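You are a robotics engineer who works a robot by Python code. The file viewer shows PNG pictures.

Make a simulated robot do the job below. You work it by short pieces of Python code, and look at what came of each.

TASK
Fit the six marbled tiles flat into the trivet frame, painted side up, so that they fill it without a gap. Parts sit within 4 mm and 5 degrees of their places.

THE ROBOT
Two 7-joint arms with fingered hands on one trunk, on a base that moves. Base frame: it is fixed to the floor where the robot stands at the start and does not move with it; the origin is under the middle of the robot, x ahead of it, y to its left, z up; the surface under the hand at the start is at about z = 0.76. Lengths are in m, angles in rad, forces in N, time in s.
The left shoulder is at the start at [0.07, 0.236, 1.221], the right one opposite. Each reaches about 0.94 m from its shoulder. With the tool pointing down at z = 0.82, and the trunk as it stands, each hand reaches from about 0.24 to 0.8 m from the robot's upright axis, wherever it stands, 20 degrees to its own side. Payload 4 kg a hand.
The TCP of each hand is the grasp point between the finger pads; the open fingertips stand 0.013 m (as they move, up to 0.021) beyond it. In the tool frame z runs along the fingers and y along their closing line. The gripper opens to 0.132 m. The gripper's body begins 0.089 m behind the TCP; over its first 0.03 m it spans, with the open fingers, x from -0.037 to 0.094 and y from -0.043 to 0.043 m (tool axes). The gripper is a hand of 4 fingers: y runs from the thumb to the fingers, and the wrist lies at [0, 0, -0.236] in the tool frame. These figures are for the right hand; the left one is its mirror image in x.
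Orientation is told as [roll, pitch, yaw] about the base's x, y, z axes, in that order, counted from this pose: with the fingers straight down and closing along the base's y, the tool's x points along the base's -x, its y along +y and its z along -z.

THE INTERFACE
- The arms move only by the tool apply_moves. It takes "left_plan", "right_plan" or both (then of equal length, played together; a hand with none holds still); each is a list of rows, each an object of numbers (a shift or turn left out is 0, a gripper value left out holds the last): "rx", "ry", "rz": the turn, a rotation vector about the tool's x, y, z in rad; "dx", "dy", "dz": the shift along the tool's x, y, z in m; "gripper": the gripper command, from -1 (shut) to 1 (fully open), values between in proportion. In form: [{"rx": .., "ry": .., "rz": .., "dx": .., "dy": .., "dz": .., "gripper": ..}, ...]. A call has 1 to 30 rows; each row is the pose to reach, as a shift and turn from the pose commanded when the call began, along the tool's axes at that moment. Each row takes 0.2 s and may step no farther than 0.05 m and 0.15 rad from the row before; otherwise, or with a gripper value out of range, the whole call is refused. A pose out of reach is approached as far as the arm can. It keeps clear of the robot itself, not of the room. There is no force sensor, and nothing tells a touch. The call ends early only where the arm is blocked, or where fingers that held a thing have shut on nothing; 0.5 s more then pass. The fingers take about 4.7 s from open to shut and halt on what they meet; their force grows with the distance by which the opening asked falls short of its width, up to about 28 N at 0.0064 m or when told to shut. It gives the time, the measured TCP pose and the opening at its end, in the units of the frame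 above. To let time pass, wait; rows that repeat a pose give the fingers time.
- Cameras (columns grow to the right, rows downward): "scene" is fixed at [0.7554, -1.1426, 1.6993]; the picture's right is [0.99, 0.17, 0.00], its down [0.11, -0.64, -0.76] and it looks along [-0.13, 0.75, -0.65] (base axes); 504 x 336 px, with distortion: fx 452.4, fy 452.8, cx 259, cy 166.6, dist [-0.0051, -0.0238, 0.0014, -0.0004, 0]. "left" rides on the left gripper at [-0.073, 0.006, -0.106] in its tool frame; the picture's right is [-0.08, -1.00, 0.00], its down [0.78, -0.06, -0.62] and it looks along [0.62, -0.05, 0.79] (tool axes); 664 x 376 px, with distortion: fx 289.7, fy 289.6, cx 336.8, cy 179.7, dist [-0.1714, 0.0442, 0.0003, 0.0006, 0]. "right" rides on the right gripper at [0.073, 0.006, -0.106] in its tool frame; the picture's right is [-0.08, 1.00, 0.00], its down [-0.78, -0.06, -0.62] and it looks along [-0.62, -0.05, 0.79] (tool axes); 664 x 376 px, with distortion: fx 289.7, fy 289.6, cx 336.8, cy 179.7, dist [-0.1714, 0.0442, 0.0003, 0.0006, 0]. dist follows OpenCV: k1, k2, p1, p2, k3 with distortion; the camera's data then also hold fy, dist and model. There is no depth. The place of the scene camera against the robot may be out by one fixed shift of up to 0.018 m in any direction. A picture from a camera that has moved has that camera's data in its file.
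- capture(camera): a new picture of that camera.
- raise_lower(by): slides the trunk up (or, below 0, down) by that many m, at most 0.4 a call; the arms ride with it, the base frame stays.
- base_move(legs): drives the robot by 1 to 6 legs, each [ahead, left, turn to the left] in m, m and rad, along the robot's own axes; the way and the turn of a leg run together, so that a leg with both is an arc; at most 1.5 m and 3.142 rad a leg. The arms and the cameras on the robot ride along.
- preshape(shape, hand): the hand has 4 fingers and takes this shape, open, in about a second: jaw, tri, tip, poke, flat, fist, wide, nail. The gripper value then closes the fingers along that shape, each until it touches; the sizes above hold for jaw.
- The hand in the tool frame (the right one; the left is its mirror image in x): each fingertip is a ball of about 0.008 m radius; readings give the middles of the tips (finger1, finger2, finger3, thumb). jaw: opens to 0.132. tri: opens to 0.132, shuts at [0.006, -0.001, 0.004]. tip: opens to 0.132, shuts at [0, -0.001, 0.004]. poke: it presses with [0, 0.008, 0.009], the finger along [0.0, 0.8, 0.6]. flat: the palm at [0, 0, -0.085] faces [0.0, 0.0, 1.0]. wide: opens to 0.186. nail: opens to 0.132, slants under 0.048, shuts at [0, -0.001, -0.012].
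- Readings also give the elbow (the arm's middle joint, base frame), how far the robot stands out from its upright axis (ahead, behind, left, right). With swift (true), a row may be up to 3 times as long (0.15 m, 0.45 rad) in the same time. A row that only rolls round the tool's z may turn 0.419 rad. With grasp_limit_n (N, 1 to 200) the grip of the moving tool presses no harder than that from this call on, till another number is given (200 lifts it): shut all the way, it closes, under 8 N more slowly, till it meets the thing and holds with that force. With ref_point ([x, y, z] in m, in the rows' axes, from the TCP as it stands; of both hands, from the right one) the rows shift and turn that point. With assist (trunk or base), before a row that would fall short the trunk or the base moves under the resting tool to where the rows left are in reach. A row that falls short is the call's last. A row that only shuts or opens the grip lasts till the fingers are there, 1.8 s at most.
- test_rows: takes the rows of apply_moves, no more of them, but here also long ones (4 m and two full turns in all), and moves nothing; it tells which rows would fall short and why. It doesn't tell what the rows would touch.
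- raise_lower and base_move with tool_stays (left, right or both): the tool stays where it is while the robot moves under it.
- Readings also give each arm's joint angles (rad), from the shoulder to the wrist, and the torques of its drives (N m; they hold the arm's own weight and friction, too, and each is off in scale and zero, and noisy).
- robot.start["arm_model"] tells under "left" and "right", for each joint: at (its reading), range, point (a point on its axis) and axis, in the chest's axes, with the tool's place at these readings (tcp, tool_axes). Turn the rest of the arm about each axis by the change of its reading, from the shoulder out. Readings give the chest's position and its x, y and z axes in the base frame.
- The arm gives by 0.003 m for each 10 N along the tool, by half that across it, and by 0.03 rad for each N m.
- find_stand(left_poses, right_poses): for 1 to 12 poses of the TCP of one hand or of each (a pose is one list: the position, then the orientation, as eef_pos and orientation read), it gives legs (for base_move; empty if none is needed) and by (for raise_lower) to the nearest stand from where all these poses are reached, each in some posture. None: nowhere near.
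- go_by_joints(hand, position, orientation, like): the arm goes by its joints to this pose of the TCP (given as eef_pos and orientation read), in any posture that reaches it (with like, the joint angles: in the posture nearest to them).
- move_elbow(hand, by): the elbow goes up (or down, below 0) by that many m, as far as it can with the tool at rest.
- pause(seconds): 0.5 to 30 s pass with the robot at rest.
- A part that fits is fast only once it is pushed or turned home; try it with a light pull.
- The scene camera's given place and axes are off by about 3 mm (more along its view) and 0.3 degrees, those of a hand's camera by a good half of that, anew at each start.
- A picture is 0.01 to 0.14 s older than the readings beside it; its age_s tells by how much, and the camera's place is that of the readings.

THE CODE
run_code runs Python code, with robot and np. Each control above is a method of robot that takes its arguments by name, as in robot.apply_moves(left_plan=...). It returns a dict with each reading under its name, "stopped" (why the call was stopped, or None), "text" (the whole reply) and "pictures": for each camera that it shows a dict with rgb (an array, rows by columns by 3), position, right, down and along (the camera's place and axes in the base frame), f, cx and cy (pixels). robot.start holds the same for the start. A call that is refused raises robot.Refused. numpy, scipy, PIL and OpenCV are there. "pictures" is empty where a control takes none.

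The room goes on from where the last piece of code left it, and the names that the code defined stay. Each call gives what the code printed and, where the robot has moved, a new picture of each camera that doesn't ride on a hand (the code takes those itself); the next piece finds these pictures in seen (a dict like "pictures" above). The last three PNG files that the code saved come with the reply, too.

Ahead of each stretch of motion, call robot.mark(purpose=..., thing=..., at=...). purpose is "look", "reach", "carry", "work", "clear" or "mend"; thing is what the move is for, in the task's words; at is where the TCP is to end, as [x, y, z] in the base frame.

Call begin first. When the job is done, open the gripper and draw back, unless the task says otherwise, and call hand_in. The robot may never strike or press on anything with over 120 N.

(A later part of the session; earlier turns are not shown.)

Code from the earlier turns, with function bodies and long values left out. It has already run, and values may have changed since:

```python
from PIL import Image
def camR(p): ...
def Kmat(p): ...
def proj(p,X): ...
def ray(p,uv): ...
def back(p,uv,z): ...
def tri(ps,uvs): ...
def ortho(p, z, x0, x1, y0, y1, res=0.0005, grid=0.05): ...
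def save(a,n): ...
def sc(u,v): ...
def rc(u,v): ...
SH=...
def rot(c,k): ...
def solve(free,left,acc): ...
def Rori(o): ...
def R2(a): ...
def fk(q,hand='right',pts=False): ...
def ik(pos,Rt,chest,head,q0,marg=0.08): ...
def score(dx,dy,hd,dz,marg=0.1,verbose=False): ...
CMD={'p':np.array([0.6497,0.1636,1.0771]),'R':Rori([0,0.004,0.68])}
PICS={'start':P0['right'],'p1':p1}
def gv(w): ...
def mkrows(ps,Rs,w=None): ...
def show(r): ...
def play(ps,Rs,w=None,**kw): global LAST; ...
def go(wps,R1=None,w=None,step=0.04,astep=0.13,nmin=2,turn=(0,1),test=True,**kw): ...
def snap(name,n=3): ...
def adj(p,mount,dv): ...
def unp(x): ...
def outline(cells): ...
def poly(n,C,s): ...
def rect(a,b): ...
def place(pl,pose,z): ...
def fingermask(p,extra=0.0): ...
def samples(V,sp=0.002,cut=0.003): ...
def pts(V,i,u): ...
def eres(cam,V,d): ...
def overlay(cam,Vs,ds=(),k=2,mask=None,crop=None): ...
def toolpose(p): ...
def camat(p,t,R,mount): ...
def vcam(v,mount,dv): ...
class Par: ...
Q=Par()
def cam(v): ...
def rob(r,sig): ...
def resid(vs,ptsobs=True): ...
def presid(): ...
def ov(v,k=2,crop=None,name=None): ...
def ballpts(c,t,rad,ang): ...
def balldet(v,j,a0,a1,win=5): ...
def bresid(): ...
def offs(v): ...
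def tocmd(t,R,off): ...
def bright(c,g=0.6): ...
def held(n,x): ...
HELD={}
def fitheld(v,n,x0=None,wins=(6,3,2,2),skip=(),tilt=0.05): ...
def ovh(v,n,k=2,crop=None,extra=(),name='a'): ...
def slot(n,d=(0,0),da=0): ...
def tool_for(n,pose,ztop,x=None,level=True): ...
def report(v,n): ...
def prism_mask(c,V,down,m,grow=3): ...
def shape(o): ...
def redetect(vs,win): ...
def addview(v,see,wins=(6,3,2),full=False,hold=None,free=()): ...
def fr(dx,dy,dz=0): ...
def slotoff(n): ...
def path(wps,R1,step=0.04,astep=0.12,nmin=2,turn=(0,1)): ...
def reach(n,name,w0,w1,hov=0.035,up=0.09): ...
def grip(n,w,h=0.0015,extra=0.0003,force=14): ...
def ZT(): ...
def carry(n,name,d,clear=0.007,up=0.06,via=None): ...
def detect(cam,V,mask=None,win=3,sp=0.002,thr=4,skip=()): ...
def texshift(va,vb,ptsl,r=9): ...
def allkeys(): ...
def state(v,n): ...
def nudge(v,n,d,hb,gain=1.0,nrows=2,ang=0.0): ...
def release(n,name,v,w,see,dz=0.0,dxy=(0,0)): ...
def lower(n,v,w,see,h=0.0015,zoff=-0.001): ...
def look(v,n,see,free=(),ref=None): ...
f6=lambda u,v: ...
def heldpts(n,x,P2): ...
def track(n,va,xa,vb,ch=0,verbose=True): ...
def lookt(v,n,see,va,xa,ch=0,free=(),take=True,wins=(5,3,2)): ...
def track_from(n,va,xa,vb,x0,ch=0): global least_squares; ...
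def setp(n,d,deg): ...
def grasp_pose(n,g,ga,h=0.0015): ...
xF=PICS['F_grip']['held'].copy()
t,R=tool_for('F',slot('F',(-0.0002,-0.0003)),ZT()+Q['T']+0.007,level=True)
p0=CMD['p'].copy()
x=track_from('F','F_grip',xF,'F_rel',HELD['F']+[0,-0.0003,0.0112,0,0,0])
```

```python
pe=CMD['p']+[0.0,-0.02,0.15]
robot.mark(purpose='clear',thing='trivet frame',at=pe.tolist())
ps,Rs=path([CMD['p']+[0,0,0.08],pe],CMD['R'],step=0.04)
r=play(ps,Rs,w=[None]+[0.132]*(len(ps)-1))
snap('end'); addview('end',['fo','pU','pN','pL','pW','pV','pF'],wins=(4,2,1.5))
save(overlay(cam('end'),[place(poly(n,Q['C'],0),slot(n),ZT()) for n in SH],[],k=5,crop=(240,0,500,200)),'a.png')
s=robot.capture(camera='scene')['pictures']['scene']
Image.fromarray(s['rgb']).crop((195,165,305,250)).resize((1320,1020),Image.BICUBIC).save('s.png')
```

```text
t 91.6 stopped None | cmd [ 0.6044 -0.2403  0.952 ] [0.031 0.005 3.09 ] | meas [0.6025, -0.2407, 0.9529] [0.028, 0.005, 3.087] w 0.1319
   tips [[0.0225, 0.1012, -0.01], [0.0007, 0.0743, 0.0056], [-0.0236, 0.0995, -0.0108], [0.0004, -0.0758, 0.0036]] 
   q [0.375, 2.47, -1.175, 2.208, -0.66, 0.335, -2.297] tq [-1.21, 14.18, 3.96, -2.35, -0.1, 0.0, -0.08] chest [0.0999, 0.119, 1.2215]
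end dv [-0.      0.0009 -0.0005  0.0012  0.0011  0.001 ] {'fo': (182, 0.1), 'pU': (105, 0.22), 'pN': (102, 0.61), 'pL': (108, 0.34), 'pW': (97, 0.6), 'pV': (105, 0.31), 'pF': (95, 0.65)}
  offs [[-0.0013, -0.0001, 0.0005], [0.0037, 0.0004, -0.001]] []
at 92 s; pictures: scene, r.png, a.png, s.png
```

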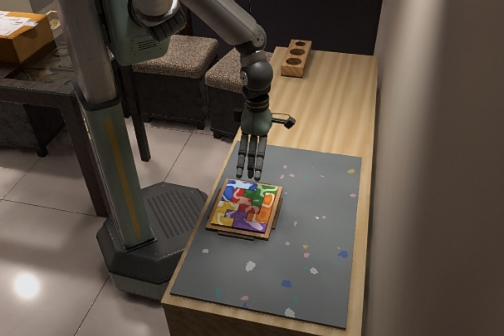

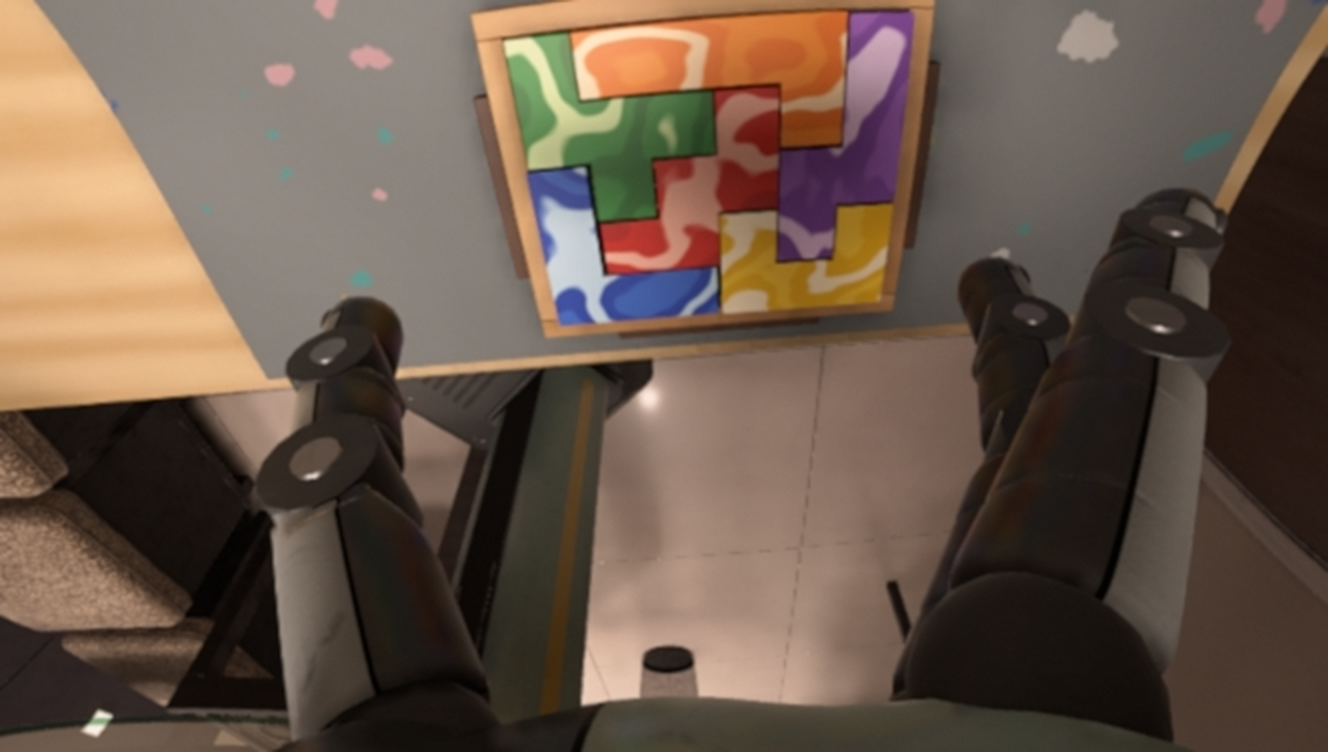

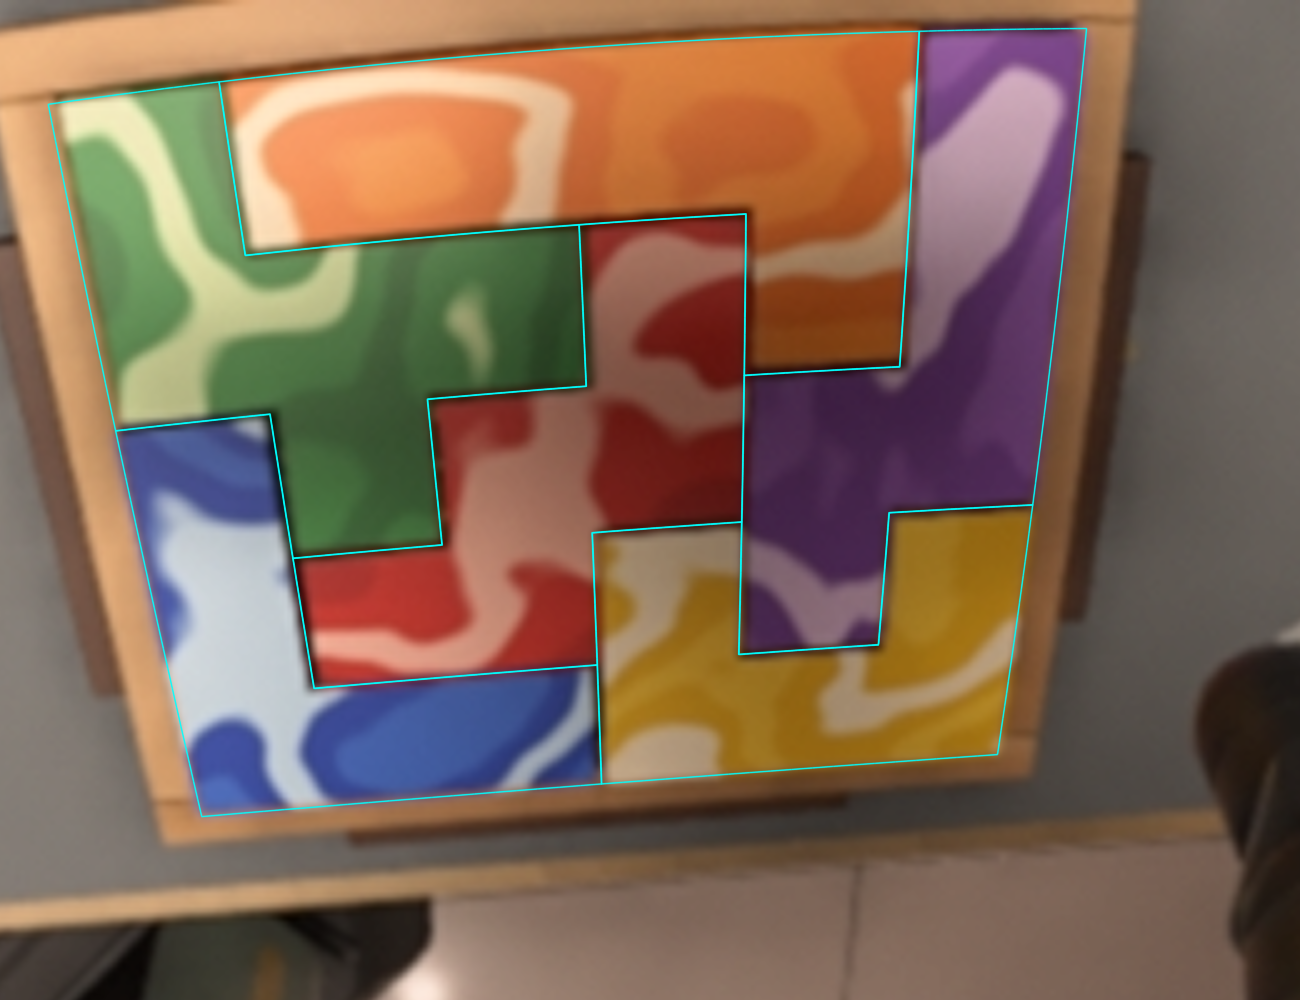

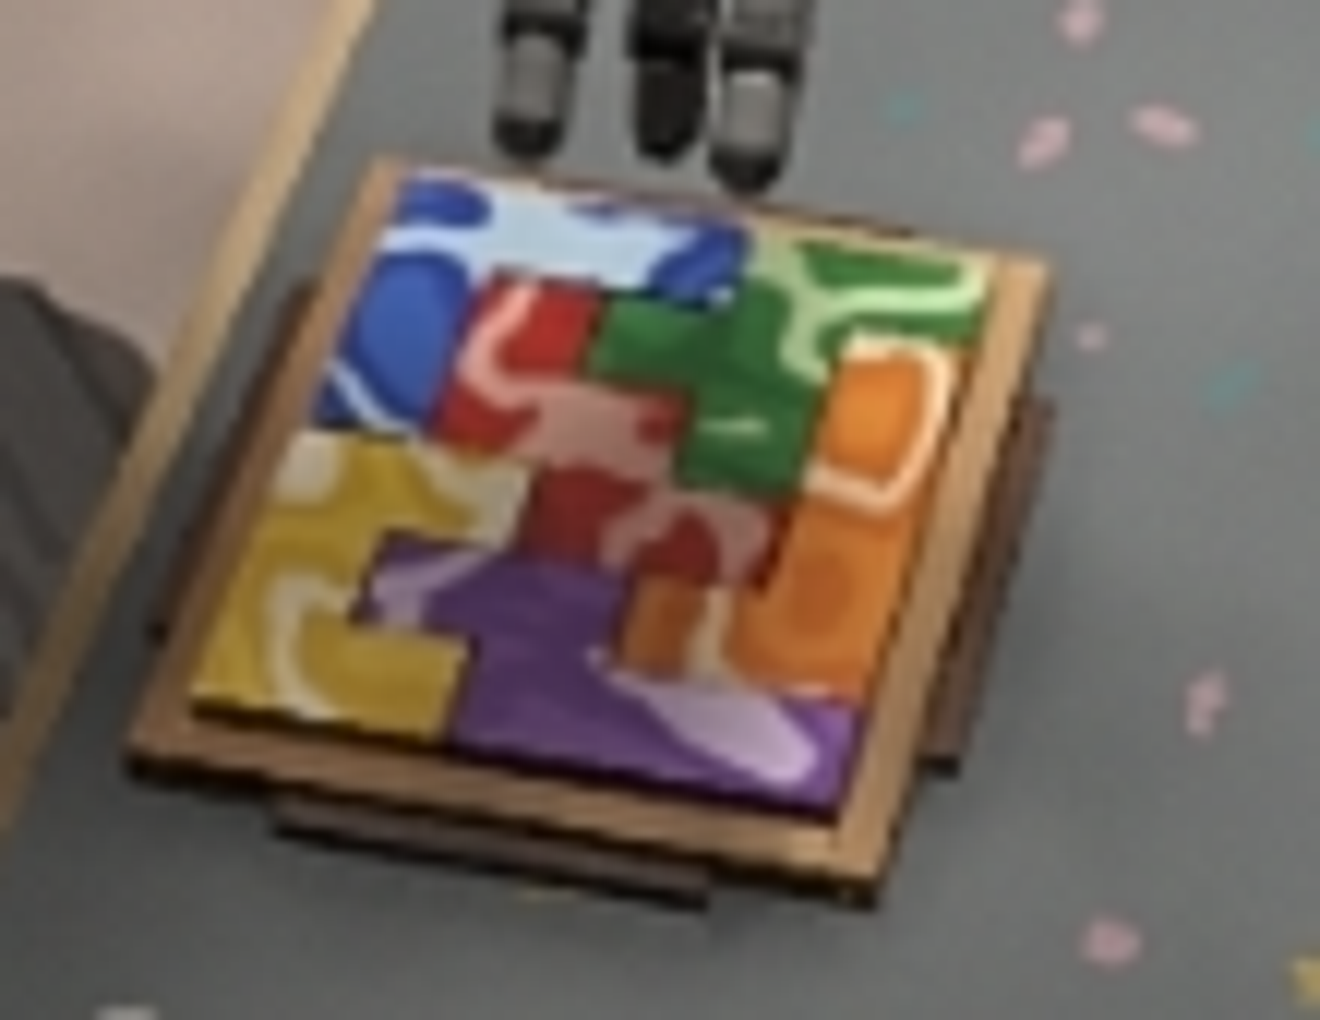

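Request:
hand_in()

```text
Handed in.
```

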